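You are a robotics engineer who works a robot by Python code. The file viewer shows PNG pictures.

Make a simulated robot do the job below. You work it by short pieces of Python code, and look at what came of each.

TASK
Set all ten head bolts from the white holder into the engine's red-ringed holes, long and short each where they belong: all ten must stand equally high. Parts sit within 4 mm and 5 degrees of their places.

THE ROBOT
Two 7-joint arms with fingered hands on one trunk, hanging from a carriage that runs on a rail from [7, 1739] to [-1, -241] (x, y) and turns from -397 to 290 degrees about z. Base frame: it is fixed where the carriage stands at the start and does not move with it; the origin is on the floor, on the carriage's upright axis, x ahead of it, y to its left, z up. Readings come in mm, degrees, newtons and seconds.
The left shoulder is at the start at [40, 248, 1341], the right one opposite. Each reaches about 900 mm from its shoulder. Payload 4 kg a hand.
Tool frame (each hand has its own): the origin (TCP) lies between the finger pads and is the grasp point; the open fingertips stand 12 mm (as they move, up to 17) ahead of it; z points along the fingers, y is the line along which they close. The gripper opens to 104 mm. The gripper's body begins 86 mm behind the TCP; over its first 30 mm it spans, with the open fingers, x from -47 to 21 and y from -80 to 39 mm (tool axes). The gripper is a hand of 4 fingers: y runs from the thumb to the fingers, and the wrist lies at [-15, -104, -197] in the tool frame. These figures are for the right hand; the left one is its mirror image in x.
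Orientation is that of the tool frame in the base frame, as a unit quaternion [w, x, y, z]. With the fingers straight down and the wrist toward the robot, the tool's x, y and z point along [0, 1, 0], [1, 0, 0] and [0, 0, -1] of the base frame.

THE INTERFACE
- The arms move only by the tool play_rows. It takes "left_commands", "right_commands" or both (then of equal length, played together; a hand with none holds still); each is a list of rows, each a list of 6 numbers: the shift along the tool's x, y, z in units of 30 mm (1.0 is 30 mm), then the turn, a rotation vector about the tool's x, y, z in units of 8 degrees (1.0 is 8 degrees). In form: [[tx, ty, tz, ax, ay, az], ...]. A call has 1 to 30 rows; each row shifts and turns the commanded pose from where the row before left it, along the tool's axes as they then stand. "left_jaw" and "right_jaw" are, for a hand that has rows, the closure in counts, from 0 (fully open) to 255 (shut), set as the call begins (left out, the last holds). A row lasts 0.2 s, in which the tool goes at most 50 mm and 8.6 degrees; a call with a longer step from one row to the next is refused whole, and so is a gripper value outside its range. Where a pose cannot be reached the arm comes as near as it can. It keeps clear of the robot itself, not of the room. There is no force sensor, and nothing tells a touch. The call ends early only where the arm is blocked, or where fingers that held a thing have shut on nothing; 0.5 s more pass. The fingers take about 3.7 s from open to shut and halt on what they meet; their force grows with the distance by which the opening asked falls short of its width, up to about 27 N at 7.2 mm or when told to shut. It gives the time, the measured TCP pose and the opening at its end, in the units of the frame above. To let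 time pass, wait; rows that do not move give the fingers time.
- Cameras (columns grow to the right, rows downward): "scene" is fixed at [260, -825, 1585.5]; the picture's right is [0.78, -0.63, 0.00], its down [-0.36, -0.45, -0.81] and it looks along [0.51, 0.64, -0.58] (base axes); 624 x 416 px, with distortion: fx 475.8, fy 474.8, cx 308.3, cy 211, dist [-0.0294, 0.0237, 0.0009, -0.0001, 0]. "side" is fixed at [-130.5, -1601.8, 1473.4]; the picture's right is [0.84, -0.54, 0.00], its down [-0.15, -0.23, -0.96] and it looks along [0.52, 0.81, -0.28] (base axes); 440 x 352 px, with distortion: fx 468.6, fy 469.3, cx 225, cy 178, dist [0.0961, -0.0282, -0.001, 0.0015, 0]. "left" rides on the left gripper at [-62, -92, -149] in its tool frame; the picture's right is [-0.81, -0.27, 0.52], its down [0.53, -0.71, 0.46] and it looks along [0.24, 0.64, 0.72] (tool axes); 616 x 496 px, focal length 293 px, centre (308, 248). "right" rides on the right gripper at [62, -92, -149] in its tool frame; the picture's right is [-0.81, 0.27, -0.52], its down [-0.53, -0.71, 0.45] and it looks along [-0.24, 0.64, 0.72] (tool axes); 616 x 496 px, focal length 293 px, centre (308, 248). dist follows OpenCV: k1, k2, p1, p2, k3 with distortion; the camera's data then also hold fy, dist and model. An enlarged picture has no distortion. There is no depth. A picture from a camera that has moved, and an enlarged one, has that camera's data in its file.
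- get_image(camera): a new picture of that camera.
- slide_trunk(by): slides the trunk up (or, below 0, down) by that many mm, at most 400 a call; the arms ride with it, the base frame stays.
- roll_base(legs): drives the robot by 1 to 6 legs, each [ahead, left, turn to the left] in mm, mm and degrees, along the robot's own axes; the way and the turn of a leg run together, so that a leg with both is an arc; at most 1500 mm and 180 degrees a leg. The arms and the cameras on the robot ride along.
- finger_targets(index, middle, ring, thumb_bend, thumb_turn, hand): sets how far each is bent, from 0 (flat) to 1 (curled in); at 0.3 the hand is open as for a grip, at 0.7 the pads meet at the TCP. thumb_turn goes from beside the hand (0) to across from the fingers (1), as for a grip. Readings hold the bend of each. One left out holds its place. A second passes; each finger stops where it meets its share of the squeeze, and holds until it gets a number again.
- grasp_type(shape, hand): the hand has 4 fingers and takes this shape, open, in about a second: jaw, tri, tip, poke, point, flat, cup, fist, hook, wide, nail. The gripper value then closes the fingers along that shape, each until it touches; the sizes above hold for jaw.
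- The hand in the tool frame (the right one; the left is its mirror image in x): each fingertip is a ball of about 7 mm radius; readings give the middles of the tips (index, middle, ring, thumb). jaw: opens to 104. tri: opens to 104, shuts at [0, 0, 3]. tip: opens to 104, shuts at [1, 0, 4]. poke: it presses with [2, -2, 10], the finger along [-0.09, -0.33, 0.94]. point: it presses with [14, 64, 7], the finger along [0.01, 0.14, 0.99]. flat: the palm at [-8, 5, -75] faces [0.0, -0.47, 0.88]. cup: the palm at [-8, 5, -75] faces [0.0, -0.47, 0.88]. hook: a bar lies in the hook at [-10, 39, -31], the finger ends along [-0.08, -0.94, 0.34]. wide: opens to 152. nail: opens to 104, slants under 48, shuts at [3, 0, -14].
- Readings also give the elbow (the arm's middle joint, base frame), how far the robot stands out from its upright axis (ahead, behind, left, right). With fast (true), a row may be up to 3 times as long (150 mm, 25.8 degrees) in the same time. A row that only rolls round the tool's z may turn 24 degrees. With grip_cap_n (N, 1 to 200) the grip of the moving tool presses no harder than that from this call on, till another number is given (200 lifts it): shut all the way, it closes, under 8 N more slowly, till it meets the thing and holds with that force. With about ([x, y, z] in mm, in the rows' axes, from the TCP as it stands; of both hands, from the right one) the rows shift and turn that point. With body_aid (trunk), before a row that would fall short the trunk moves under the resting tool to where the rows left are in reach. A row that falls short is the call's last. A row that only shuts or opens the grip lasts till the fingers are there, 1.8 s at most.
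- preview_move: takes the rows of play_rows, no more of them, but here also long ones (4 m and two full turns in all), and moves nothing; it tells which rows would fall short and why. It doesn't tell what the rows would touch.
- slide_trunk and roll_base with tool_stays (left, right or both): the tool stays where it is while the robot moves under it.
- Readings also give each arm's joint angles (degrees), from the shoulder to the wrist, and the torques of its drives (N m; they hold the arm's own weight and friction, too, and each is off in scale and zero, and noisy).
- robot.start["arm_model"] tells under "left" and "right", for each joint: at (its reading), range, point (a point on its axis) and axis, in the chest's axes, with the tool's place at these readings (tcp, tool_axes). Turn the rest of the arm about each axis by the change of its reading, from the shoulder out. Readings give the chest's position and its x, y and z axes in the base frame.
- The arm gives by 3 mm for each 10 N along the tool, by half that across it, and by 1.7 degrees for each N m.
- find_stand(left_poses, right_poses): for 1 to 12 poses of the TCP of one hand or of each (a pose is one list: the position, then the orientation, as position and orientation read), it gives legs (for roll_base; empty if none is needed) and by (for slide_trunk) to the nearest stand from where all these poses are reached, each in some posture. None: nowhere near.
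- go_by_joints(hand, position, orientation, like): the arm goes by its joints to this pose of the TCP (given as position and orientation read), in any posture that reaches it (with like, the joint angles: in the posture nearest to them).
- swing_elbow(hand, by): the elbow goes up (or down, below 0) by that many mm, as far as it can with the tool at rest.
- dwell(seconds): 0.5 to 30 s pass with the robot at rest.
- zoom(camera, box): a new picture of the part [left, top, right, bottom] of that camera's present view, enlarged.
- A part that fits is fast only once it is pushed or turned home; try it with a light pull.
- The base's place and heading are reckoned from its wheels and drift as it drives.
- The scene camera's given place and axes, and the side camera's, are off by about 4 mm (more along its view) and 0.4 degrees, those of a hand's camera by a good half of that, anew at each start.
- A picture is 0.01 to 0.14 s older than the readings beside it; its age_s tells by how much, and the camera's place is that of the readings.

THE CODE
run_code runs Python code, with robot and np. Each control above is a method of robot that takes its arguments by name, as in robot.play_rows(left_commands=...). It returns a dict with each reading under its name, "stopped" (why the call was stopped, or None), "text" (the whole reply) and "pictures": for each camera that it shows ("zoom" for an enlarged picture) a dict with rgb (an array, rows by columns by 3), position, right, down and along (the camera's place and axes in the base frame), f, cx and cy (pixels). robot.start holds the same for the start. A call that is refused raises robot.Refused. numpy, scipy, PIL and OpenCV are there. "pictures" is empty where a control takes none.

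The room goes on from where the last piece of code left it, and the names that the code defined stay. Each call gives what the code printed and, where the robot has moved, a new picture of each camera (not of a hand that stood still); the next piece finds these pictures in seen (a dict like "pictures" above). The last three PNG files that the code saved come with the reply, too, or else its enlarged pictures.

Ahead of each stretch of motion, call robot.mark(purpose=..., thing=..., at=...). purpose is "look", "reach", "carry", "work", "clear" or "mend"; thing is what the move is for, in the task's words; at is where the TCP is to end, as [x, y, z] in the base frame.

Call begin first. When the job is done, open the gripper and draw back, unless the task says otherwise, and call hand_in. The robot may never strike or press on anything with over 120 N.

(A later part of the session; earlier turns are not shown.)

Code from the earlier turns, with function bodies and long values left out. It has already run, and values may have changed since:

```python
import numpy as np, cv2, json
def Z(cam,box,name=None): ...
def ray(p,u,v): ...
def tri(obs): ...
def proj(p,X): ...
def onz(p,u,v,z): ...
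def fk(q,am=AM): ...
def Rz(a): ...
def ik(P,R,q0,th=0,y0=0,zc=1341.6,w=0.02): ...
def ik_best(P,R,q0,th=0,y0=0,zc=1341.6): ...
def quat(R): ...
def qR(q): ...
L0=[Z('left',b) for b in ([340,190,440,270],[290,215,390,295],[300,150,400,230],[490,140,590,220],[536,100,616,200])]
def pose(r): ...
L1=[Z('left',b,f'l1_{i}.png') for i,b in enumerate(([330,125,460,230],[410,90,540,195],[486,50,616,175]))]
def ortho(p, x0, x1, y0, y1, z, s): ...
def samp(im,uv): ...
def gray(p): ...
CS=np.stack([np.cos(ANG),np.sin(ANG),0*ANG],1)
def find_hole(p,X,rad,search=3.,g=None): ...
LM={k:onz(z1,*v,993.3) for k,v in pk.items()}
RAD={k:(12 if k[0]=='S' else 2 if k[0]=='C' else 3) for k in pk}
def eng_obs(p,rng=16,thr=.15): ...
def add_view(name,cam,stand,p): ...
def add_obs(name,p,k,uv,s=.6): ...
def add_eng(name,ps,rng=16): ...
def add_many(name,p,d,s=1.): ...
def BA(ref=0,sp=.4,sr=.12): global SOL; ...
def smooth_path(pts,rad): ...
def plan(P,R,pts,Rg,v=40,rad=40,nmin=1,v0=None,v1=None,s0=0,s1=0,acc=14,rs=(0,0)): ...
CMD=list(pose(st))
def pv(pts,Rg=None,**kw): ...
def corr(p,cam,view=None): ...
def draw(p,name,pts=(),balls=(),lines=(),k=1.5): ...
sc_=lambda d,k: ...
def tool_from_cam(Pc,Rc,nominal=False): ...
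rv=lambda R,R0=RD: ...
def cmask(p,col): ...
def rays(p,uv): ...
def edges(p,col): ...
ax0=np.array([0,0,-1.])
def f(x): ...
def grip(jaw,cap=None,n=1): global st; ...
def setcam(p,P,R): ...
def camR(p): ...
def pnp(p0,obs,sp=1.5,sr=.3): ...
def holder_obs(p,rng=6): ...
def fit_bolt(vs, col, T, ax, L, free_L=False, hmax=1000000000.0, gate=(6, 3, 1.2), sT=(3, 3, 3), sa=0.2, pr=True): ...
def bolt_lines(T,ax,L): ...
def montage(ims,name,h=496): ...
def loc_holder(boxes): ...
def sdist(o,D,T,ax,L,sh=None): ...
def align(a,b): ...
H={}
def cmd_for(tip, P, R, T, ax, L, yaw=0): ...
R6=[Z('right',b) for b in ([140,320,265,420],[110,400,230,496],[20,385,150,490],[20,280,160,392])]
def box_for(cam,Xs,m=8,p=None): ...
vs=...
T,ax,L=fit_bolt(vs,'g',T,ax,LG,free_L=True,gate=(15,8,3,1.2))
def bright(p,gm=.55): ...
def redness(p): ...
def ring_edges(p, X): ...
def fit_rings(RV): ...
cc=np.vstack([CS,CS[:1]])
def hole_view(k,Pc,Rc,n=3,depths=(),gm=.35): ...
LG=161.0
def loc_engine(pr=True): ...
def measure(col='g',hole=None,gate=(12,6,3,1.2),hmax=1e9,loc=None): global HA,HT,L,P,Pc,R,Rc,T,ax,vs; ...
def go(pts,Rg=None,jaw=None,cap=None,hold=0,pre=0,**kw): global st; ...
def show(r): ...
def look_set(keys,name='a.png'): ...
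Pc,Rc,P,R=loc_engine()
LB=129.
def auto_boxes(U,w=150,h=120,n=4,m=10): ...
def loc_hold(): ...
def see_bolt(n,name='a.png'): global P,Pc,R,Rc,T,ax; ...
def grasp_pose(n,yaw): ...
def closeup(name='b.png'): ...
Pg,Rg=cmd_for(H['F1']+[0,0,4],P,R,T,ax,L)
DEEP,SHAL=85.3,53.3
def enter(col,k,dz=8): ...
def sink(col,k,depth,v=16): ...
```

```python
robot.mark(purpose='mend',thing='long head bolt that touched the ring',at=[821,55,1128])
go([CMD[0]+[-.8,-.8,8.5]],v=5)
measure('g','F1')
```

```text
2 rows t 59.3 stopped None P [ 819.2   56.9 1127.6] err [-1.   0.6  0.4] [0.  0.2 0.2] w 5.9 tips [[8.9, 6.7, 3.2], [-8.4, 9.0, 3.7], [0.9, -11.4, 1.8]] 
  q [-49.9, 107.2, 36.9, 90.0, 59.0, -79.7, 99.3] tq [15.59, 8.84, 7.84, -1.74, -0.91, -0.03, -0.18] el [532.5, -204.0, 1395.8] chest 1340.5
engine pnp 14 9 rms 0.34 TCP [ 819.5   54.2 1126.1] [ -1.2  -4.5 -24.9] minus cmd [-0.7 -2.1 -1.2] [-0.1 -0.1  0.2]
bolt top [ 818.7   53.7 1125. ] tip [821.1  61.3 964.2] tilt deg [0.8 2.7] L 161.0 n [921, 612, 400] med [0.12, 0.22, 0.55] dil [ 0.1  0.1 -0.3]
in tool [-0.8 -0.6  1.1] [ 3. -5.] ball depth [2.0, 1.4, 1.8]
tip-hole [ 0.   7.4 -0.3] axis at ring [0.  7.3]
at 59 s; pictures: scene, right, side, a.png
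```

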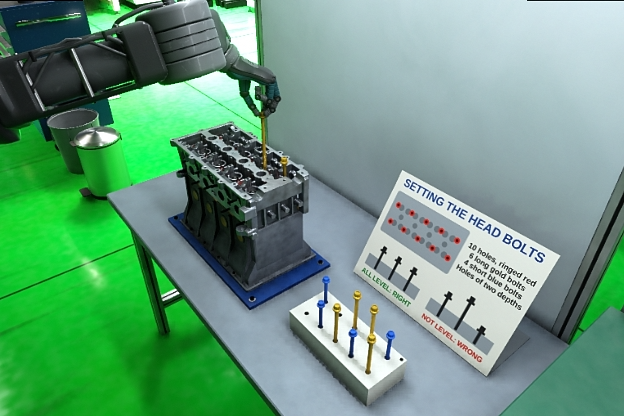

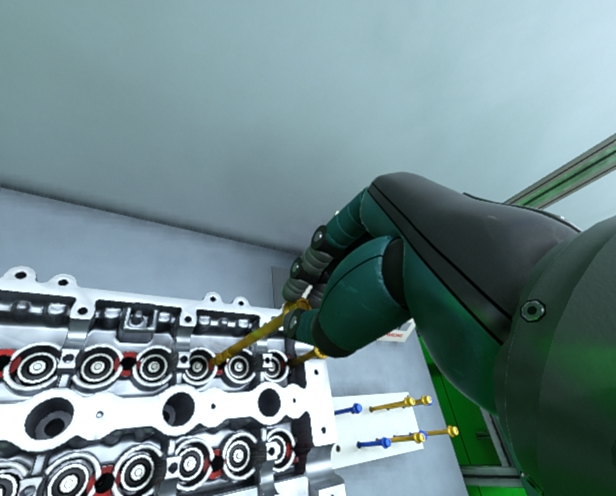

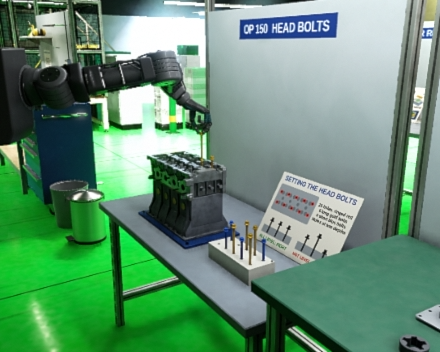

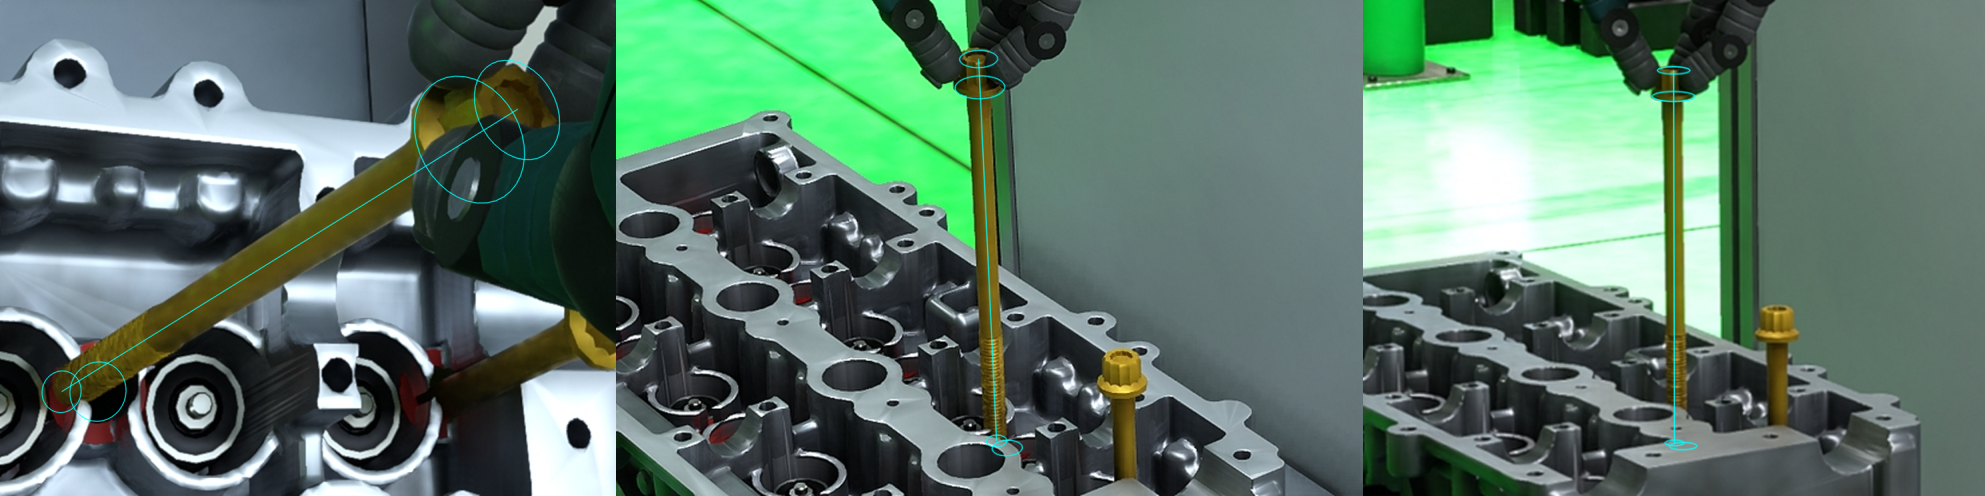

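```python
print([p['age_s'] for p in vs])
for i in range(3):
    st=robot.dwell(seconds=.5);print(st['time_s']);measure('g','F1');print([p['age_s'] for p in vs])
```

```text
[0.103, 0.086, 0.099]
59.8
engine pnp 13 9 rms 0.30 TCP [ 819.4   54.4 1127.1] [ -1.2  -4.5 -24.8] minus cmd [-0.8 -1.9 -0.1] [-0.1 -0.1  0.2]
bolt top [ 818.9   53.5 1125.4] tip [818.8  63.7 964.7] tilt deg [-0.   3.6] L 161.0 n [935, 614, 450] med [0.12, 0.21, 0.41] dil [ 0.1  0.1 -0.5]
in tool [-1.  -0.1  1.7] [ 3.4 -6.2] ball depth [1.3, 0.5, 1.4]
tip-hole [-2.2  9.8  0.3] axis at ring [-2.2  9.8]
[0.113, 0.095, 0.108]
60.3
engine pnp 14 10 rms 0.33 TCP [ 819.3   54.4 1127.5] [ -1.1  -4.6 -24.8] minus cmd [-0.9 -1.9  0.3] [-0.  -0.1  0.2]
bolt top [ 818.8   53.6 1125.9] tip [818.6  63.8 965.2] tilt deg [-0.1  3.6] L 161.0 n [916, 618, 449] med [0.12, 0.23, 0.41] dil [ 0.1  0.1 -0.4]
in tool [-1.  -0.2  1.6] [ 3.4 -6.2] ball depth [1.4, 0.6, 1.5]
tip-hole [-2.4  9.9  0.8] axis at ring [-2.4  9.9]
[0.088, 0.104, 0.084]
60.8
engine pnp 14 10 rms 0.33 TCP [ 819.3   54.4 1127.5] [ -1.1  -4.6 -24.8] minus cmd [-0.8 -1.9  0.2] [-0.  -0.1  0.2]
bolt top [ 818.8   53.5 1125.9] tip [818.6  63.7 965.2] tilt deg [-0.1  3.6] L 161.0 n [917, 618, 446] med [0.12, 0.24, 0.41] dil [ 0.1  0.1 -0.5]
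in tool [-1.  -0.2  1.6] [ 3.4 -6.2] ball depth [1.4, 0.6, 1.5]
tip-hole [-2.4  9.8  0.7] axis at ring [-2.4  9.9]
[0.098, 0.113, 0.093]
at 61 s; pictures: scene, side, a.png
```

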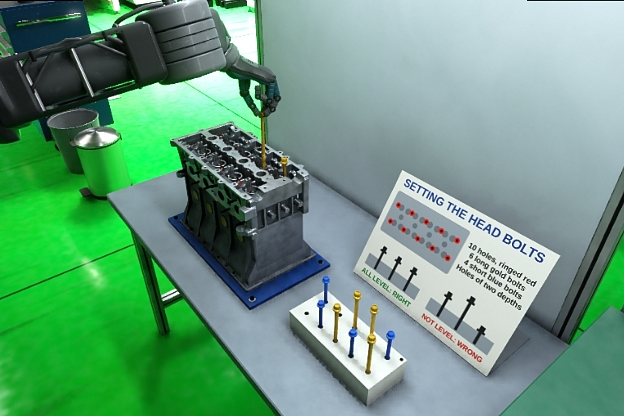

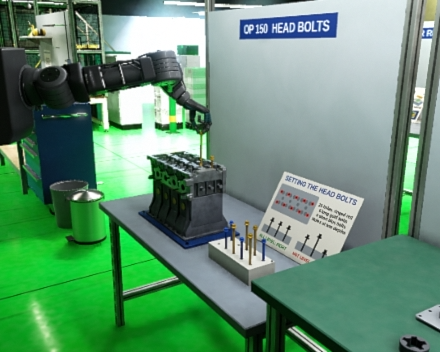

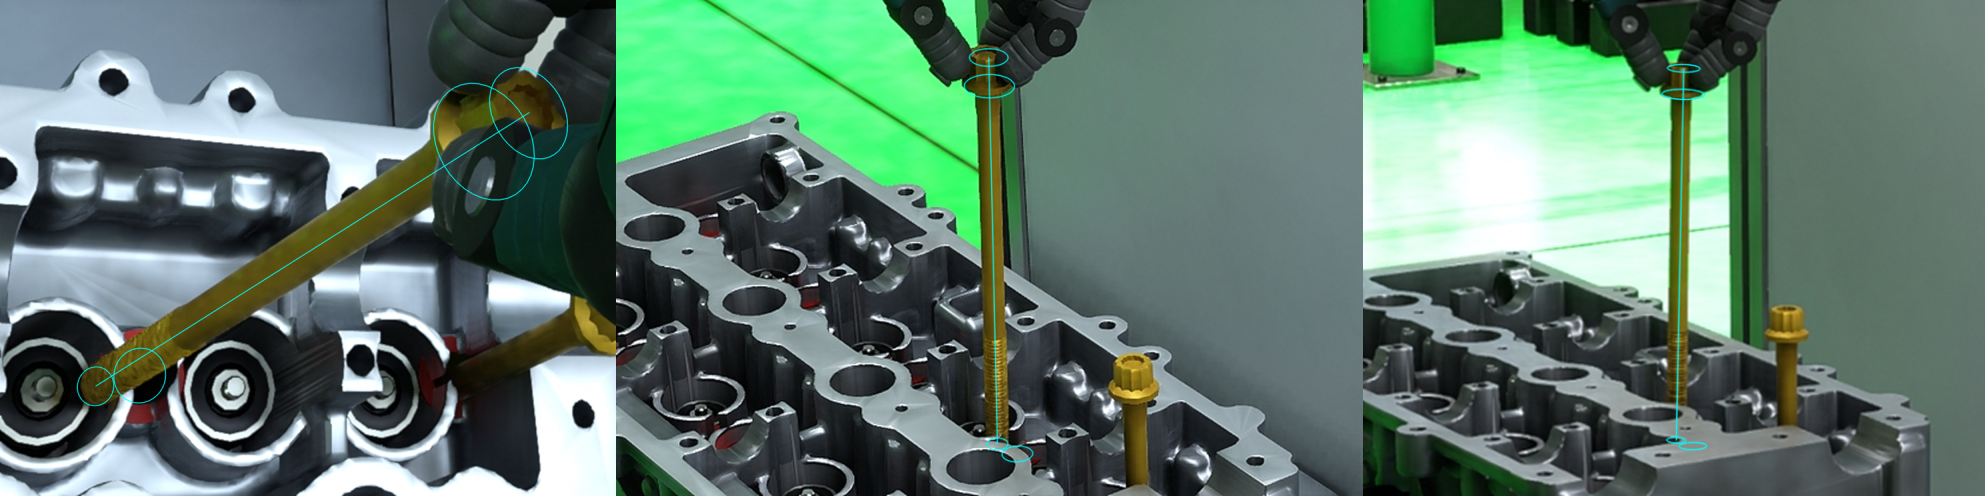

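```python
def centre(col,k,h=2.5):
    Pg,Rg=cmd_for(H[k]+[0,0,h],P,R,T,ax,L)
    go([Pg],Rg,v=4,nmin=2+int(np.linalg.norm((T+ax*L-H[k])[:2])>6),hold=1)
    measure(col,k);return np.linalg.norm((T+ax*L-H[k])[:2])
centre('g','F1')
```

```text
4 rows t 61.9 stopped None P [ 822.9   57.5 1130.6] err [0.5 0.8 1.3] [ 0.1  0.  -0.1] w 7.0 tips [[8.9, 6.7, 3.2], [-9.2, 9.4, 3.4], [0.9, -11.4, 1.8]] 
  q [-51.3, 110.4, 36.6, 87.7, 60.0, -81.1, 98.5] tq [16.99, 8.35, 7.34, -1.97, -1.17, -0.07, -0.09] el [535.4, -188.1, 1400.5] chest 1340.7
engine pnp 15 10 rms 0.27 TCP [ 823.    55.4 1129.9] [ -4.5  -5.4 -25. ] minus cmd [ 0.6 -1.3  0.7] [ 0.2 -0.2 -0.1]
bolt top [ 822.3   55.  1129.1] tip [825.2  44.  968.5] tilt deg [ 1.1 -3.9] L 161.0 n [815, 644, 484] med [0.13, 0.2, 0.27] dil [ 0.1  0.1 -0.4]
in tool [-0.7 -0.6  0.8] [ 0.1 -3.6] ball depth [2.0, 2.0, 1.7]
tip-hole [ 4.2 -9.9  4.1] axis at ring [  4.3 -10.2]
at 62 s; pictures: scene, right, side, a.png
```

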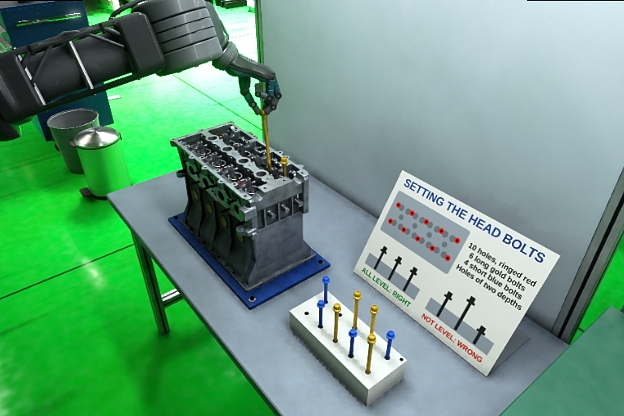

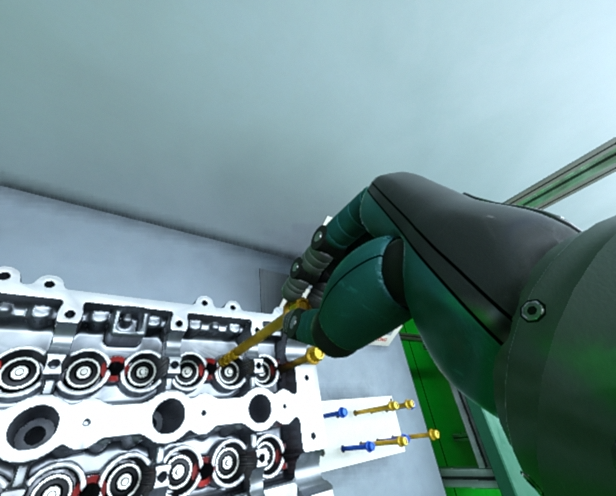

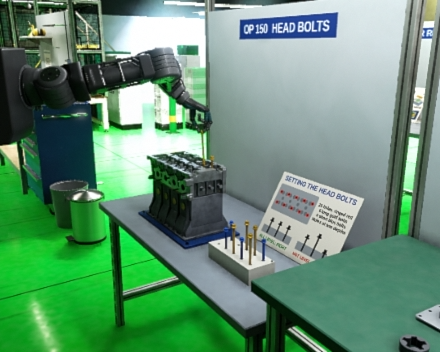

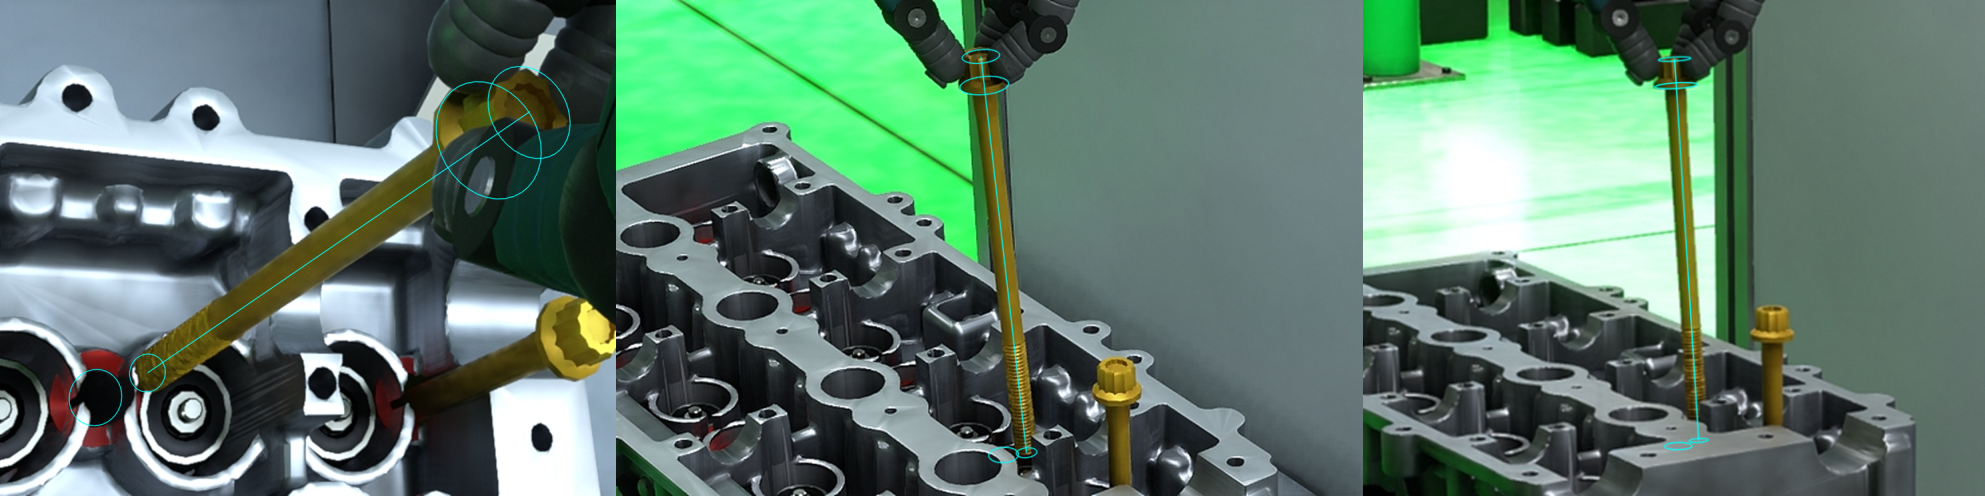

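```python
for n in (1,1,4):
    st=robot.play_rows(right_commands=[[0.]*6]*n);print(st['time_s'],st['right_bend'],st['right_gripper_width']);measure('g','F1')
```

```text
62.1 [0.7, 0.7, 1.0, 0.66, 1.0] 7.0
engine pnp 15 10 rms 0.32 TCP [ 822.9   55.1 1129.9] [ -4.5  -5.5 -25. ] minus cmd [ 0.5 -1.6  0.7] [ 0.2 -0.2 -0.1]
bolt top [ 822.1   54.6 1129.3] tip [825.5  45.  968.6] tilt deg [ 1.2 -3.4] L 161.0 n [907, 635, 473] med [0.12, 0.22, 0.29] dil [ 0.1  0.1 -0.4]
in tool [-0.7 -0.6  0.6] [ 0.5 -3.8] ball depth [2.2, 2.0, 1.9]
tip-hole [ 4.4 -8.9  4.2] axis at ring [ 4.5 -9.1]
62.4 [0.7, 0.7, 1.0, 0.66, 1.0] 7.0
engine pnp 14 9 rms 0.29 TCP [ 822.9   55.2 1130. ] [ -4.4  -5.5 -25. ] minus cmd [ 0.5 -1.5  0.7] [ 0.2 -0.2 -0.1]
bolt top [ 822.2   54.7 1129.3] tip [824.5  45.6 968.6] tilt deg [ 0.8 -3.2] L 161.0 n [895, 650, 474] med [0.12, 0.19, 0.3] dil [ 0.1  0.1 -0.4]
in tool [-0.7 -0.5  0.7] [ 0.5 -4.1] ball depth [2.1, 1.9, 1.9]
tip-hole [ 3.5 -8.3  4.1] axis at ring [ 3.6 -8.5]
63.3 [0.7, 0.7, 1.0, 0.66, 1.0] 7.0
engine pnp 14 9 rms 0.32 TCP [ 823.    55.2 1130. ] [ -4.4  -5.5 -25. ] minus cmd [ 0.6 -1.5  0.7] [ 0.2 -0.2 -0.1]
bolt top [ 822.3   54.6 1129.1] tip [824.6  45.1 968.4] tilt deg [ 0.8 -3.4] L 161.0 n [892, 641, 472] med [0.12, 0.19, 0.3] dil [ 0.1  0.  -0.5]
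in tool [-0.7 -0.5  0.9] [ 0.4 -4.1] ball depth [1.9, 1.7, 1.7]
tip-hole [ 3.6 -8.8  4. ] axis at ring [ 3.6 -9. ]
at 63 s; pictures: scene, side, a.png
```

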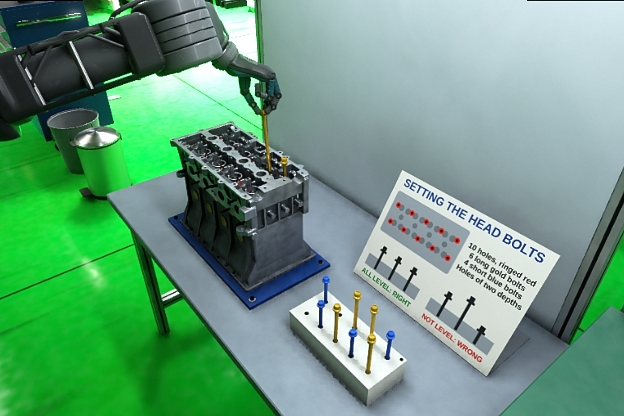

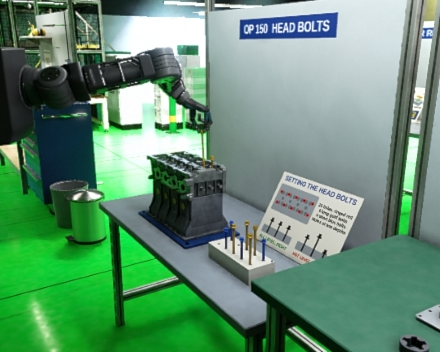

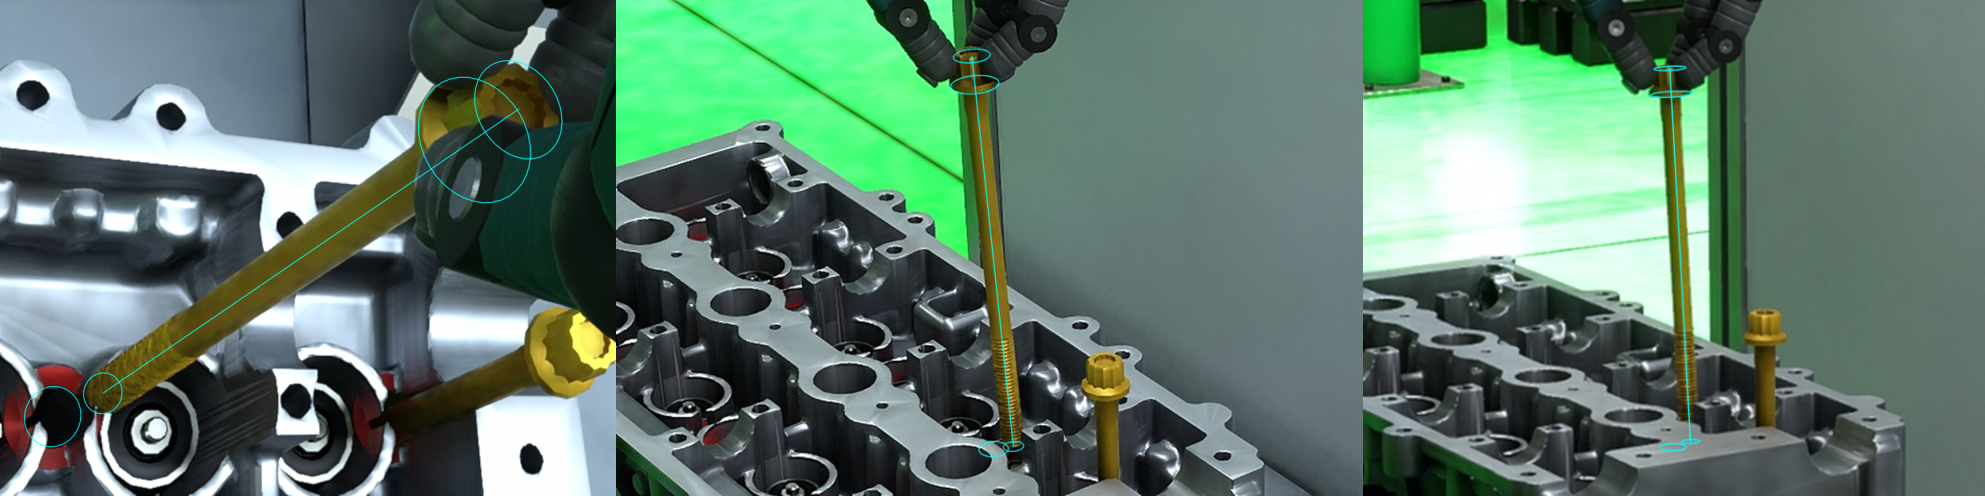

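```python
R7=[Z('right',b) for b in ([0,295,130,400],[100,305,230,410],[190,305,320,410],[0,392,130,496],[100,392,230,496],[190,392,320,496])]
add_view('R7','right',2,R7[0])
for p in R7:
    o,off=eng_obs(setcam(p,Pc,Rc),2);print(list(o),end=' ')
    for k,uv in o.items(): add_obs('R7',p,k,uv)
sz=[Z('scene',b) for b in ([168,118,250,172],[205,140,290,196],[230,155,315,211])]
for p in sz:
    o,off=eng_obs(corr(p,'scene'),1);print(len(o),end=' ')
    for k,uv in o.items(): add_obs('sc',p,k,uv)
dz_=[Z('side',b) for b in ([143,140,193,180],[175,145,228,187])]
for p in dz_:
    pc=corr(p,'side')
draw(corr(dz_[0],'side'),'a.png',list(LM.values()),k=3);draw(corr(dz_[1],'side'),'b.png',list(LM.values()),k=3)
BA(sp=.8,sr=.2)
Pc,Rc=SOL['P']['R7'],SOL['R']['R7'];r7=[setcam(p,Pc,Rc) for p in R7]
RV=[corr(p,'left','L1') for p in L1]+[corr(p,'left','L0') for p in L0[:3]]+[corr(p,'right','R6') for p in R6]+r7
fit_rings(RV)
```

```text
[] ['F1'] ['E2'] ['S2', 'C2'] ['S1', 'C1', 'T1'] ['E1', 'S0', 'C0', 'C1', 'T0'] 19 19 12 
rms 0.48119108988878606 z [992.65 760.68 950.  ] [  2.03   2.24 100.  ]
[[-2.81  1.85  4.53 -0.05 -0.15 -0.06]
 [-1.86  1.17  6.22  0.09 -0.01 -0.03]
 [ 0.28 -0.91  2.38 -0.09 -0.22 -0.2 ]
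 [ 1.   -0.69 -2.47 -0.1  -0.03 -0.1 ]] 
sd right [1.5  1.48 2.02 0.1  0.1  0.1 ]
[[ 0.   -0.   -0.  ]
 [ 0.61 -0.48 -0.02]
 [ 0.64 -0.68 -0.11]]
L0 [ 0.35 -0.09  0.44 -0.02 -0.13 -0.06]
R0 [ 0.44  0.24 -0.64 -0.05 -0.06 -0.03]
R1 [-0.08 -0.81 -0.92 -0.01 -0.02  0.15]
R2 [-0.8   0.66 -0.11 -0.01  0.11  0.02]
L1 [-0.32 -0.02 -0.34 -0.04 -0.03 -0.09]
R3 [ 1.13  0.56  1.   -0.02  0.06 -0.03]
R4 [-0.39 -1.04  0.06 -0.04 -0.11 -0.07]
R6 [-0.23  0.27  0.41 -0.03  0.03 -0.09]
R7 [ 0.06  0.04  0.12  0.08 -0.03 -0.03]
[964.12, 5.96, 9.84, 780.94, 134.42, 81.95, 79.85, -0.37] [('N0', array([739., -25.]), 102), ('F0', array([820.9, -25.6]), 32), ('N1', array([739.4,  54.8]), 380), ('F1', array([821.4,  54.3]), 170), ('N2', array([739.9, 134.7]), 142), ('F2', array([821.9, 134.2]), 122), ('N3', array([740.5, 214.5]), 48), ('F3', array([822.4, 214. ]), 6), ('N4', array([741.1, 294.4]), 56), ('F4', array([823. , 293.9]), 4)]
at 63 s; pictures: a.png, b.png
```

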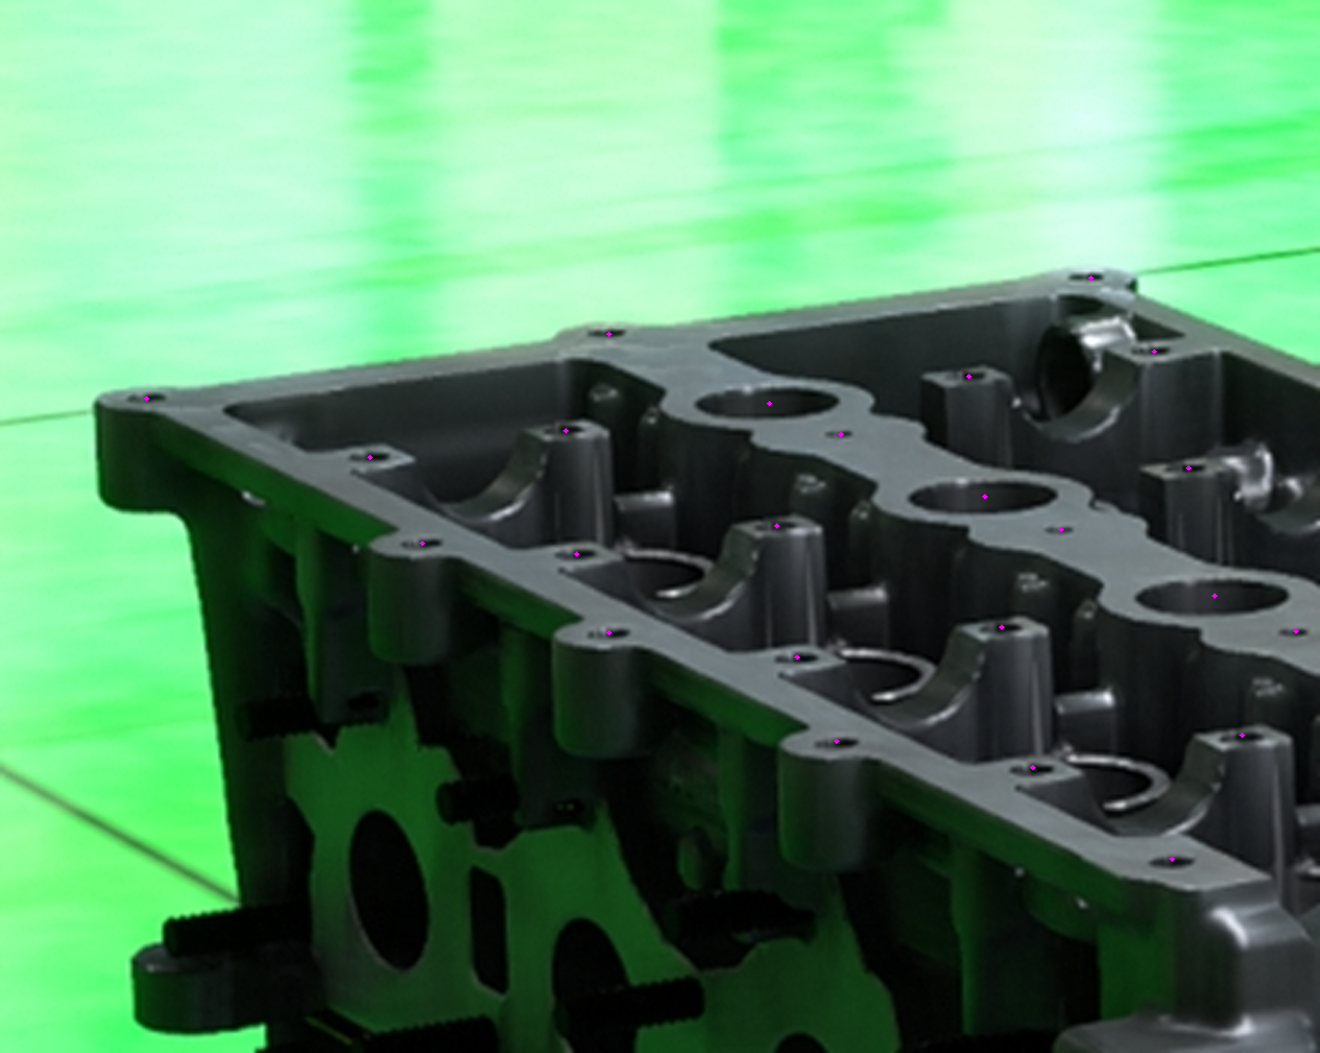

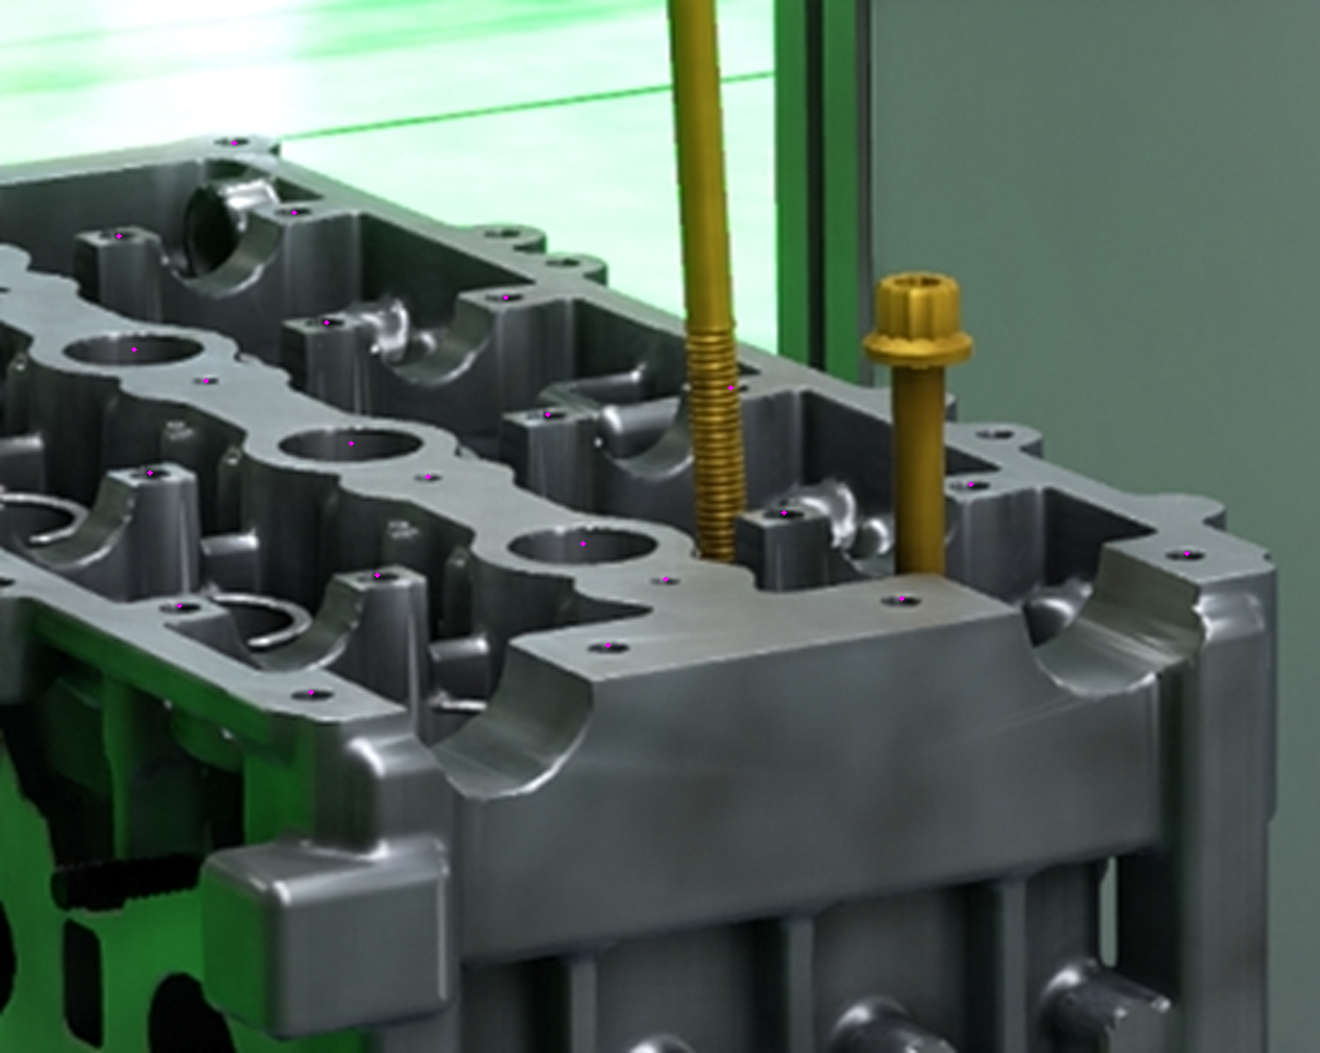

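```python
def eng_obs(p,rng=16,thr=.15):
    g=gray(p);Hh,W=g.shape
    d=np.arange(-rng,rng+.01,1.);D=np.array([[a,b,0] for a in d for b in d]);tot=np.zeros(len(D))
    for k,X in LM.items():
        if (X-p['position'])@p['along']<20: continue
        u=proj(p,X)[0]
        if not(-30<u[0]<W+30 and -30<u[1]<Hh+30): continue
        ring=lambda r:samp(g,proj(p,(X+D[:,None]+CS[None,::2]*r).reshape(-1,3))).reshape(len(D),-1)
        o,i=ring(RAD[k]+1.1),ring(RAD[k]-1);tot+=np.maximum(0,np.sort((o-i)/(o+i+30),1)[:,:14].mean(1))
    off=D[tot.argmax()];out={}
    for k,X in LM.items():
        h=find_hole(p,X+off,RAD[k]+.1,2.4)
        if h and h['score']>thr and h['rms']<.18 and -.4<h['r']-RAD[k]<.4: out[k]=h['uv']
    return out,off
measure('g','F1')
def set_axis(k,col,name='b.png'):
    T_=np.r_[H[k][:2],1040];ends=[T_+[0,0,5],T_-[0,0,80]];full=setcam(robot.start['pictures']['right'],Pc,Rc)
    v_=[setcam(Z('right',box_for('right',ends,14,full)),Pc,Rc),corr(Z('scene',box_for('scene',ends)),'scene'),corr(Z('side',box_for('side',ends,6)),'side')]
    t,a,l=fit_bolt(v_,col,T_,ax0,LG if col=='g' else LB,hmax=70,sa=.03);X=H[k]
    print('top-hole',(t-X),'at ring',(t+a*(X[2]-t[2])/a[2]-X)[:2],'tip',t+a*l-X)
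    montage([draw(bright(p),None,lines=bolt_lines(t,a,l)+[X+cc*5.9]) for p in v_],name)
set_axis('F0','g')
```

```text
engine pnp 16 10 rms 0.16 TCP [ 823.1   55.6 1130. ] [ -4.4  -5.4 -25.1] minus cmd [ 0.7 -1.2  0.7] [ 0.2 -0.2 -0.1]
bolt top [ 822.8   55.1 1129.1] tip [825.   45.6 968.4] tilt deg [ 0.8 -3.4] L 161.0 n [899, 645, 473] med [0.11, 0.19, 0.29] dil [ 0.1  0.  -0.4]
in tool [-0.5 -0.2  1. ] [ 0.4 -4. ] ball depth [1.8, 1.7, 1.6]
tip-hole [ 3.6 -8.7  4.2] axis at ring [ 3.6 -8.9]
bolt top [ 819.2  -26.8 1040.1] tip [819.6 -28.  879.1] tilt deg [ 0.1 -0.4] L 161.0 n [747, 395, 301] med [0.15, 0.11, 0.14] dil [-0.1  0.2  0.1]
top-hole [-1.8 -1.3 76. ] at ring [-1.6 -1.8] tip [ -1.4  -2.4 -85. ]
at 63 s; pictures: a.png, b.png
```

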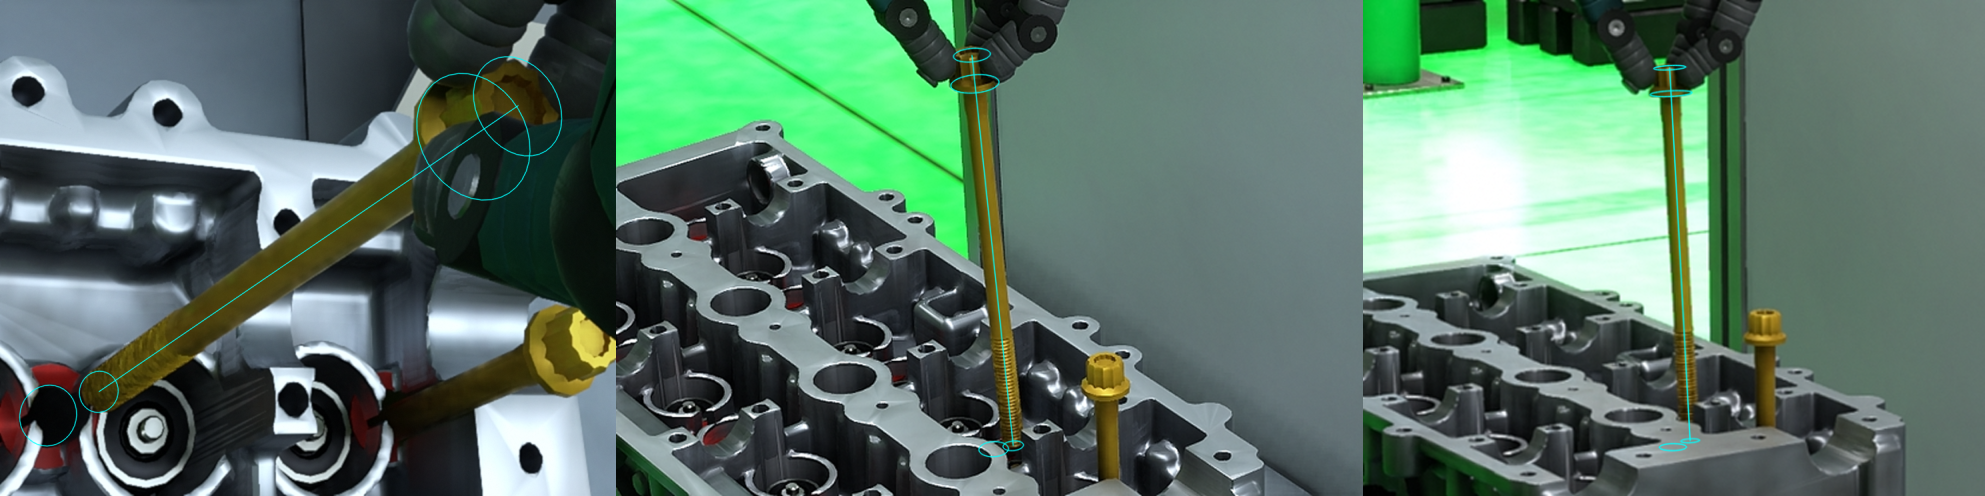

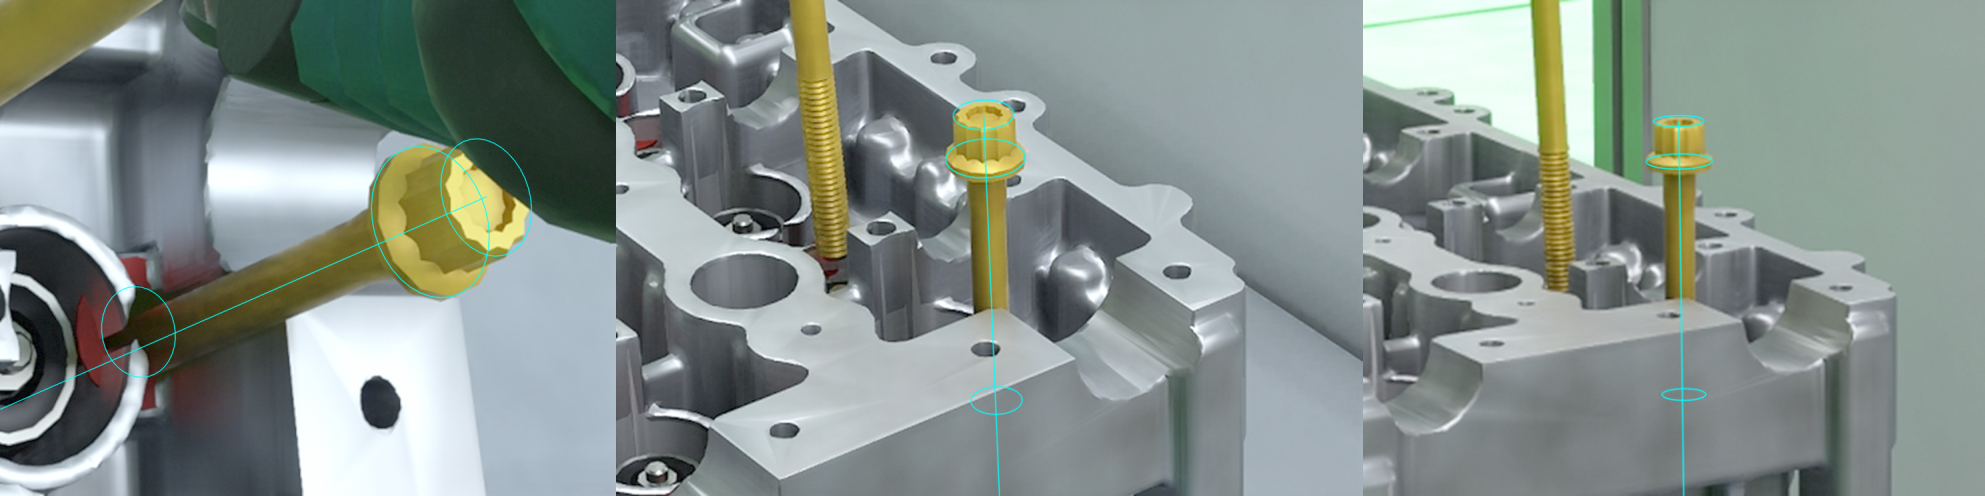

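```python
BIAS=np.array([-.3,-.4,0])
def centre(col,k,h=3.):
    Pg,Rg=cmd_for(H[k]+BIAS+[0,0,h],P,R,T,ax,L)
    go([Pg],Rg,v=4,nmin=2+int(np.linalg.norm((T+ax*L-H[k])[:2])/4.5),hold=2)
    measure(col,k);return np.abs((T+ax*L-H[k]-BIAS)[:2]).max()
centre('g','F1',4)
```

```text
6 rows t 64.6 stopped None P [ 820.4   58.6 1130.8] err [-0.3  3.2  1.4] [-0.1  0.2 -0.1] w 6.0 tips [[8.9, 6.7, 3.2], [-9.2, 9.4, 3.4], [1.6, -12.4, 3.3]] 
  q [-50.0, 108.2, 37.0, 88.6, 60.5, -80.0, 98.3] tq [15.36, 9.25, 7.57, -2.11, -0.98, -0.04, -0.15] el [534.5, -199.5, 1397.9] chest 1340.7
engine pnp 14 9 rms 0.22 TCP [ 821.1   55.2 1130.3] [ -1.7  -3.8 -25.1] minus cmd [ 0.4 -0.3  1. ] [-0.2 -0.  -0.1]
bolt top [ 821.3   54.  1128.9] tip [818.9  55.6 967.9] tilt deg [-0.9  0.6] L 161.0 n [921, 635, 464] med [0.13, 0.22, 0.36] dil [ 0.1  0.  -0.4]
in tool [-0.9  0.6  1.5] [ 0.9 -5.1] ball depth [1.3, 1.0, 3.0]
tip-hole [-2.6  1.3  3.8] axis at ring [-2.6  1.3]
at 65 s; pictures: scene, side, a.png
```

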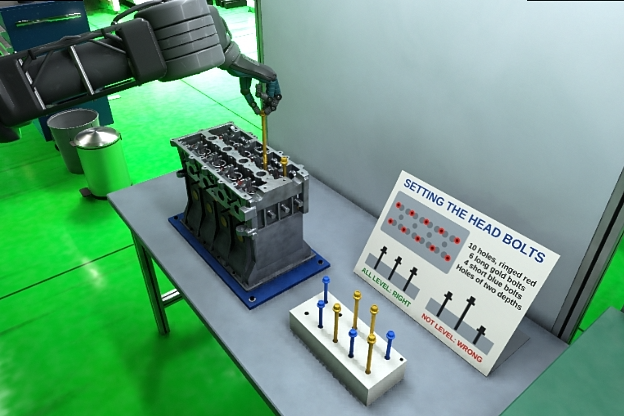

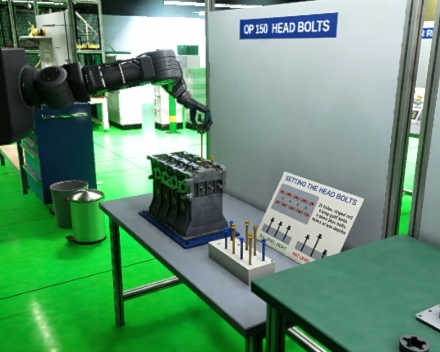

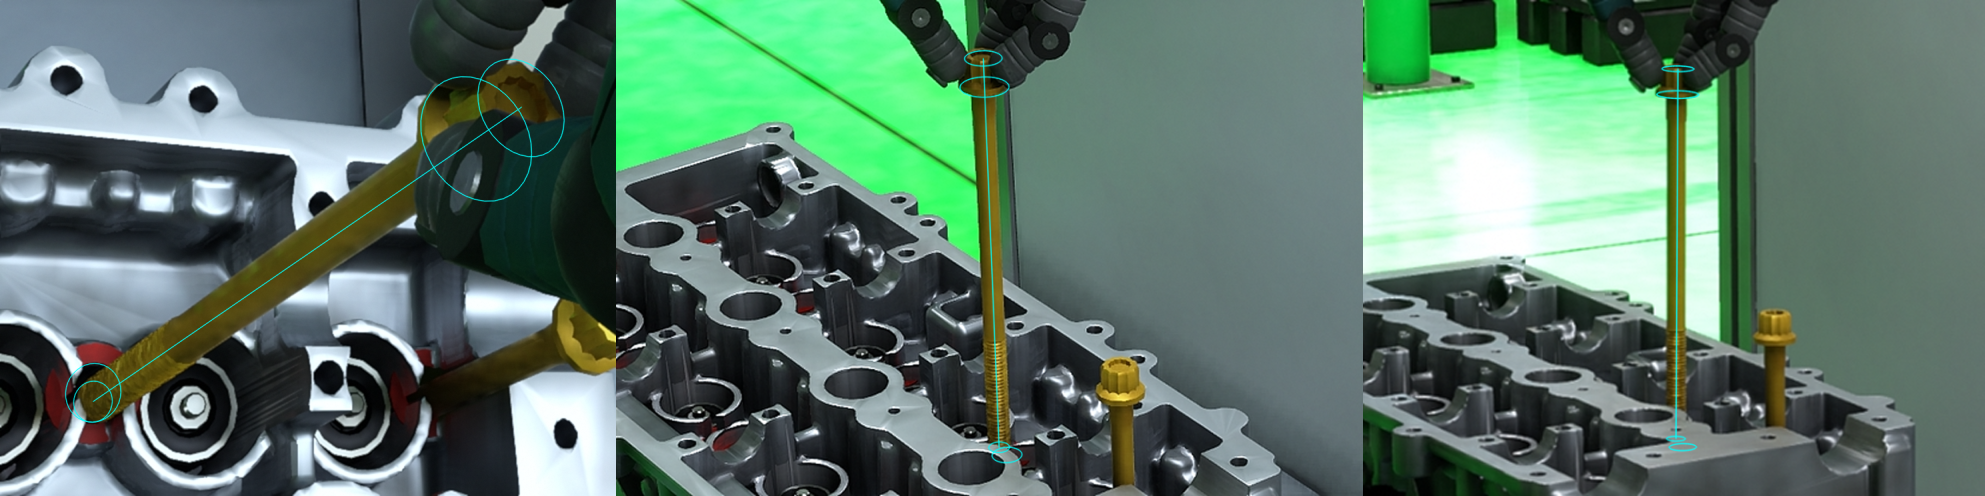

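```python
def err(k): return T+ax*L-H[k]-BIAS
def nudge(col,k,h=2.2):
    e=err(k);go([CMD[0]-e+[0,0,min(h,e[2])]],v=2,nmin=2,hold=1)
    measure(col,k);return np.abs(err(k)[:2]).max()
def enter(col,k,dz=7,g=.7):
    e=err(k);c=CMD[0]-np.r_[e[:2]*g,0]
    go([c+[0,0,-e[2]*.6],c+[0,0,-e[2]-dz]],v=4,v0=2,s0=e[2]+1,rad=1,hold=0)
    measure(col,k,hmax=L-12)
    d=H[k][2]-(T+ax*L)[2];print('== depth %.1f'%d);return d>3.5
robot.mark(purpose='carry',thing='second long head bolt into a red-ringed hole',at=[821,54,1040])
if nudge('g','F1')<1.2: ok=enter('g','F1')
```

```text
3 rows t 65.3 stopped None P [ 823.1   56.1 1127.9] err [0.1 2.4 0.2] [-0.1  0.2 -0.3] w 6.0 tips [[8.9, 6.7, 3.2], [-9.2, 9.4, 3.4], [1.6, -12.4, 3.3]] 
  q [-50.2, 108.1, 36.9, 88.3, 60.5, -79.6, 98.2] tq [15.98, 8.61, 7.59, -2.31, -1.01, 0.07, -0.19] el [534.5, -199.5, 1397.9] chest 1340.7
engine pnp 16 11 rms 0.20 TCP [ 822.7   53.5 1128.2] [ -1.7  -3.8 -25.1] minus cmd [-0.3 -0.2  0.5] [-0.2  0.  -0.2]
bolt top [ 822.7   52.6 1127.1] tip [821.7  53.8 966.1] tilt deg [-0.4  0.4] L 161.0 n [901, 622, 470] med [0.12, 0.19, 0.17] dil [ 0.1  0.1 -0.3]
in tool [-0.8  0.3  1.2] [ 1.1 -4.5] ball depth [1.7, 1.4, 3.2]
tip-hole [ 0.3 -0.5  2. ] axis at ring [ 0.3 -0.5]
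4 rows t 66.6 stopped None P [ 823.4   54.5 1118.5] err [ 0.8  0.7 -0.3] [-0.1  0.2 -0.1] w 6.0 tips [[8.9, 6.7, 3.2], [-9.2, 9.4, 3.4], [1.6, -12.4, 3.3]] 
  q [-51.2, 108.3, 36.5, 88.1, 60.3, -78.5, 99.0] tq [15.55, 8.66, 7.49, -1.9, -1.0, 0.01, -0.08] el [534.2, -199.8, 1393.3] chest 1340.7
engine pnp 12 9 rms 0.31 TCP [ 823.4   52.6 1118.6] [ -1.7  -3.8 -25.1] minus cmd [ 0.8 -1.2 -0.1] [-0.2 -0.  -0.1]
bolt top [ 823.5   51.6 1117.3] tip [822.4  53.4 956.3] tilt deg [-0.4  0.6] L 161.0 n [829, 622, 472] med [0.1, 0.2, 0.52] dil [ 0.1  0.1 -0.2]
in tool [-0.8  0.4  1.4] [ 1.3 -4.7] ball depth [1.5, 1.1, 3.0]
tip-hole [ 1.  -0.9 -7.8] axis at ring [ 1.1 -1. ]
== depth 7.8
at 67 s; pictures: scene, right, side, a.png
```

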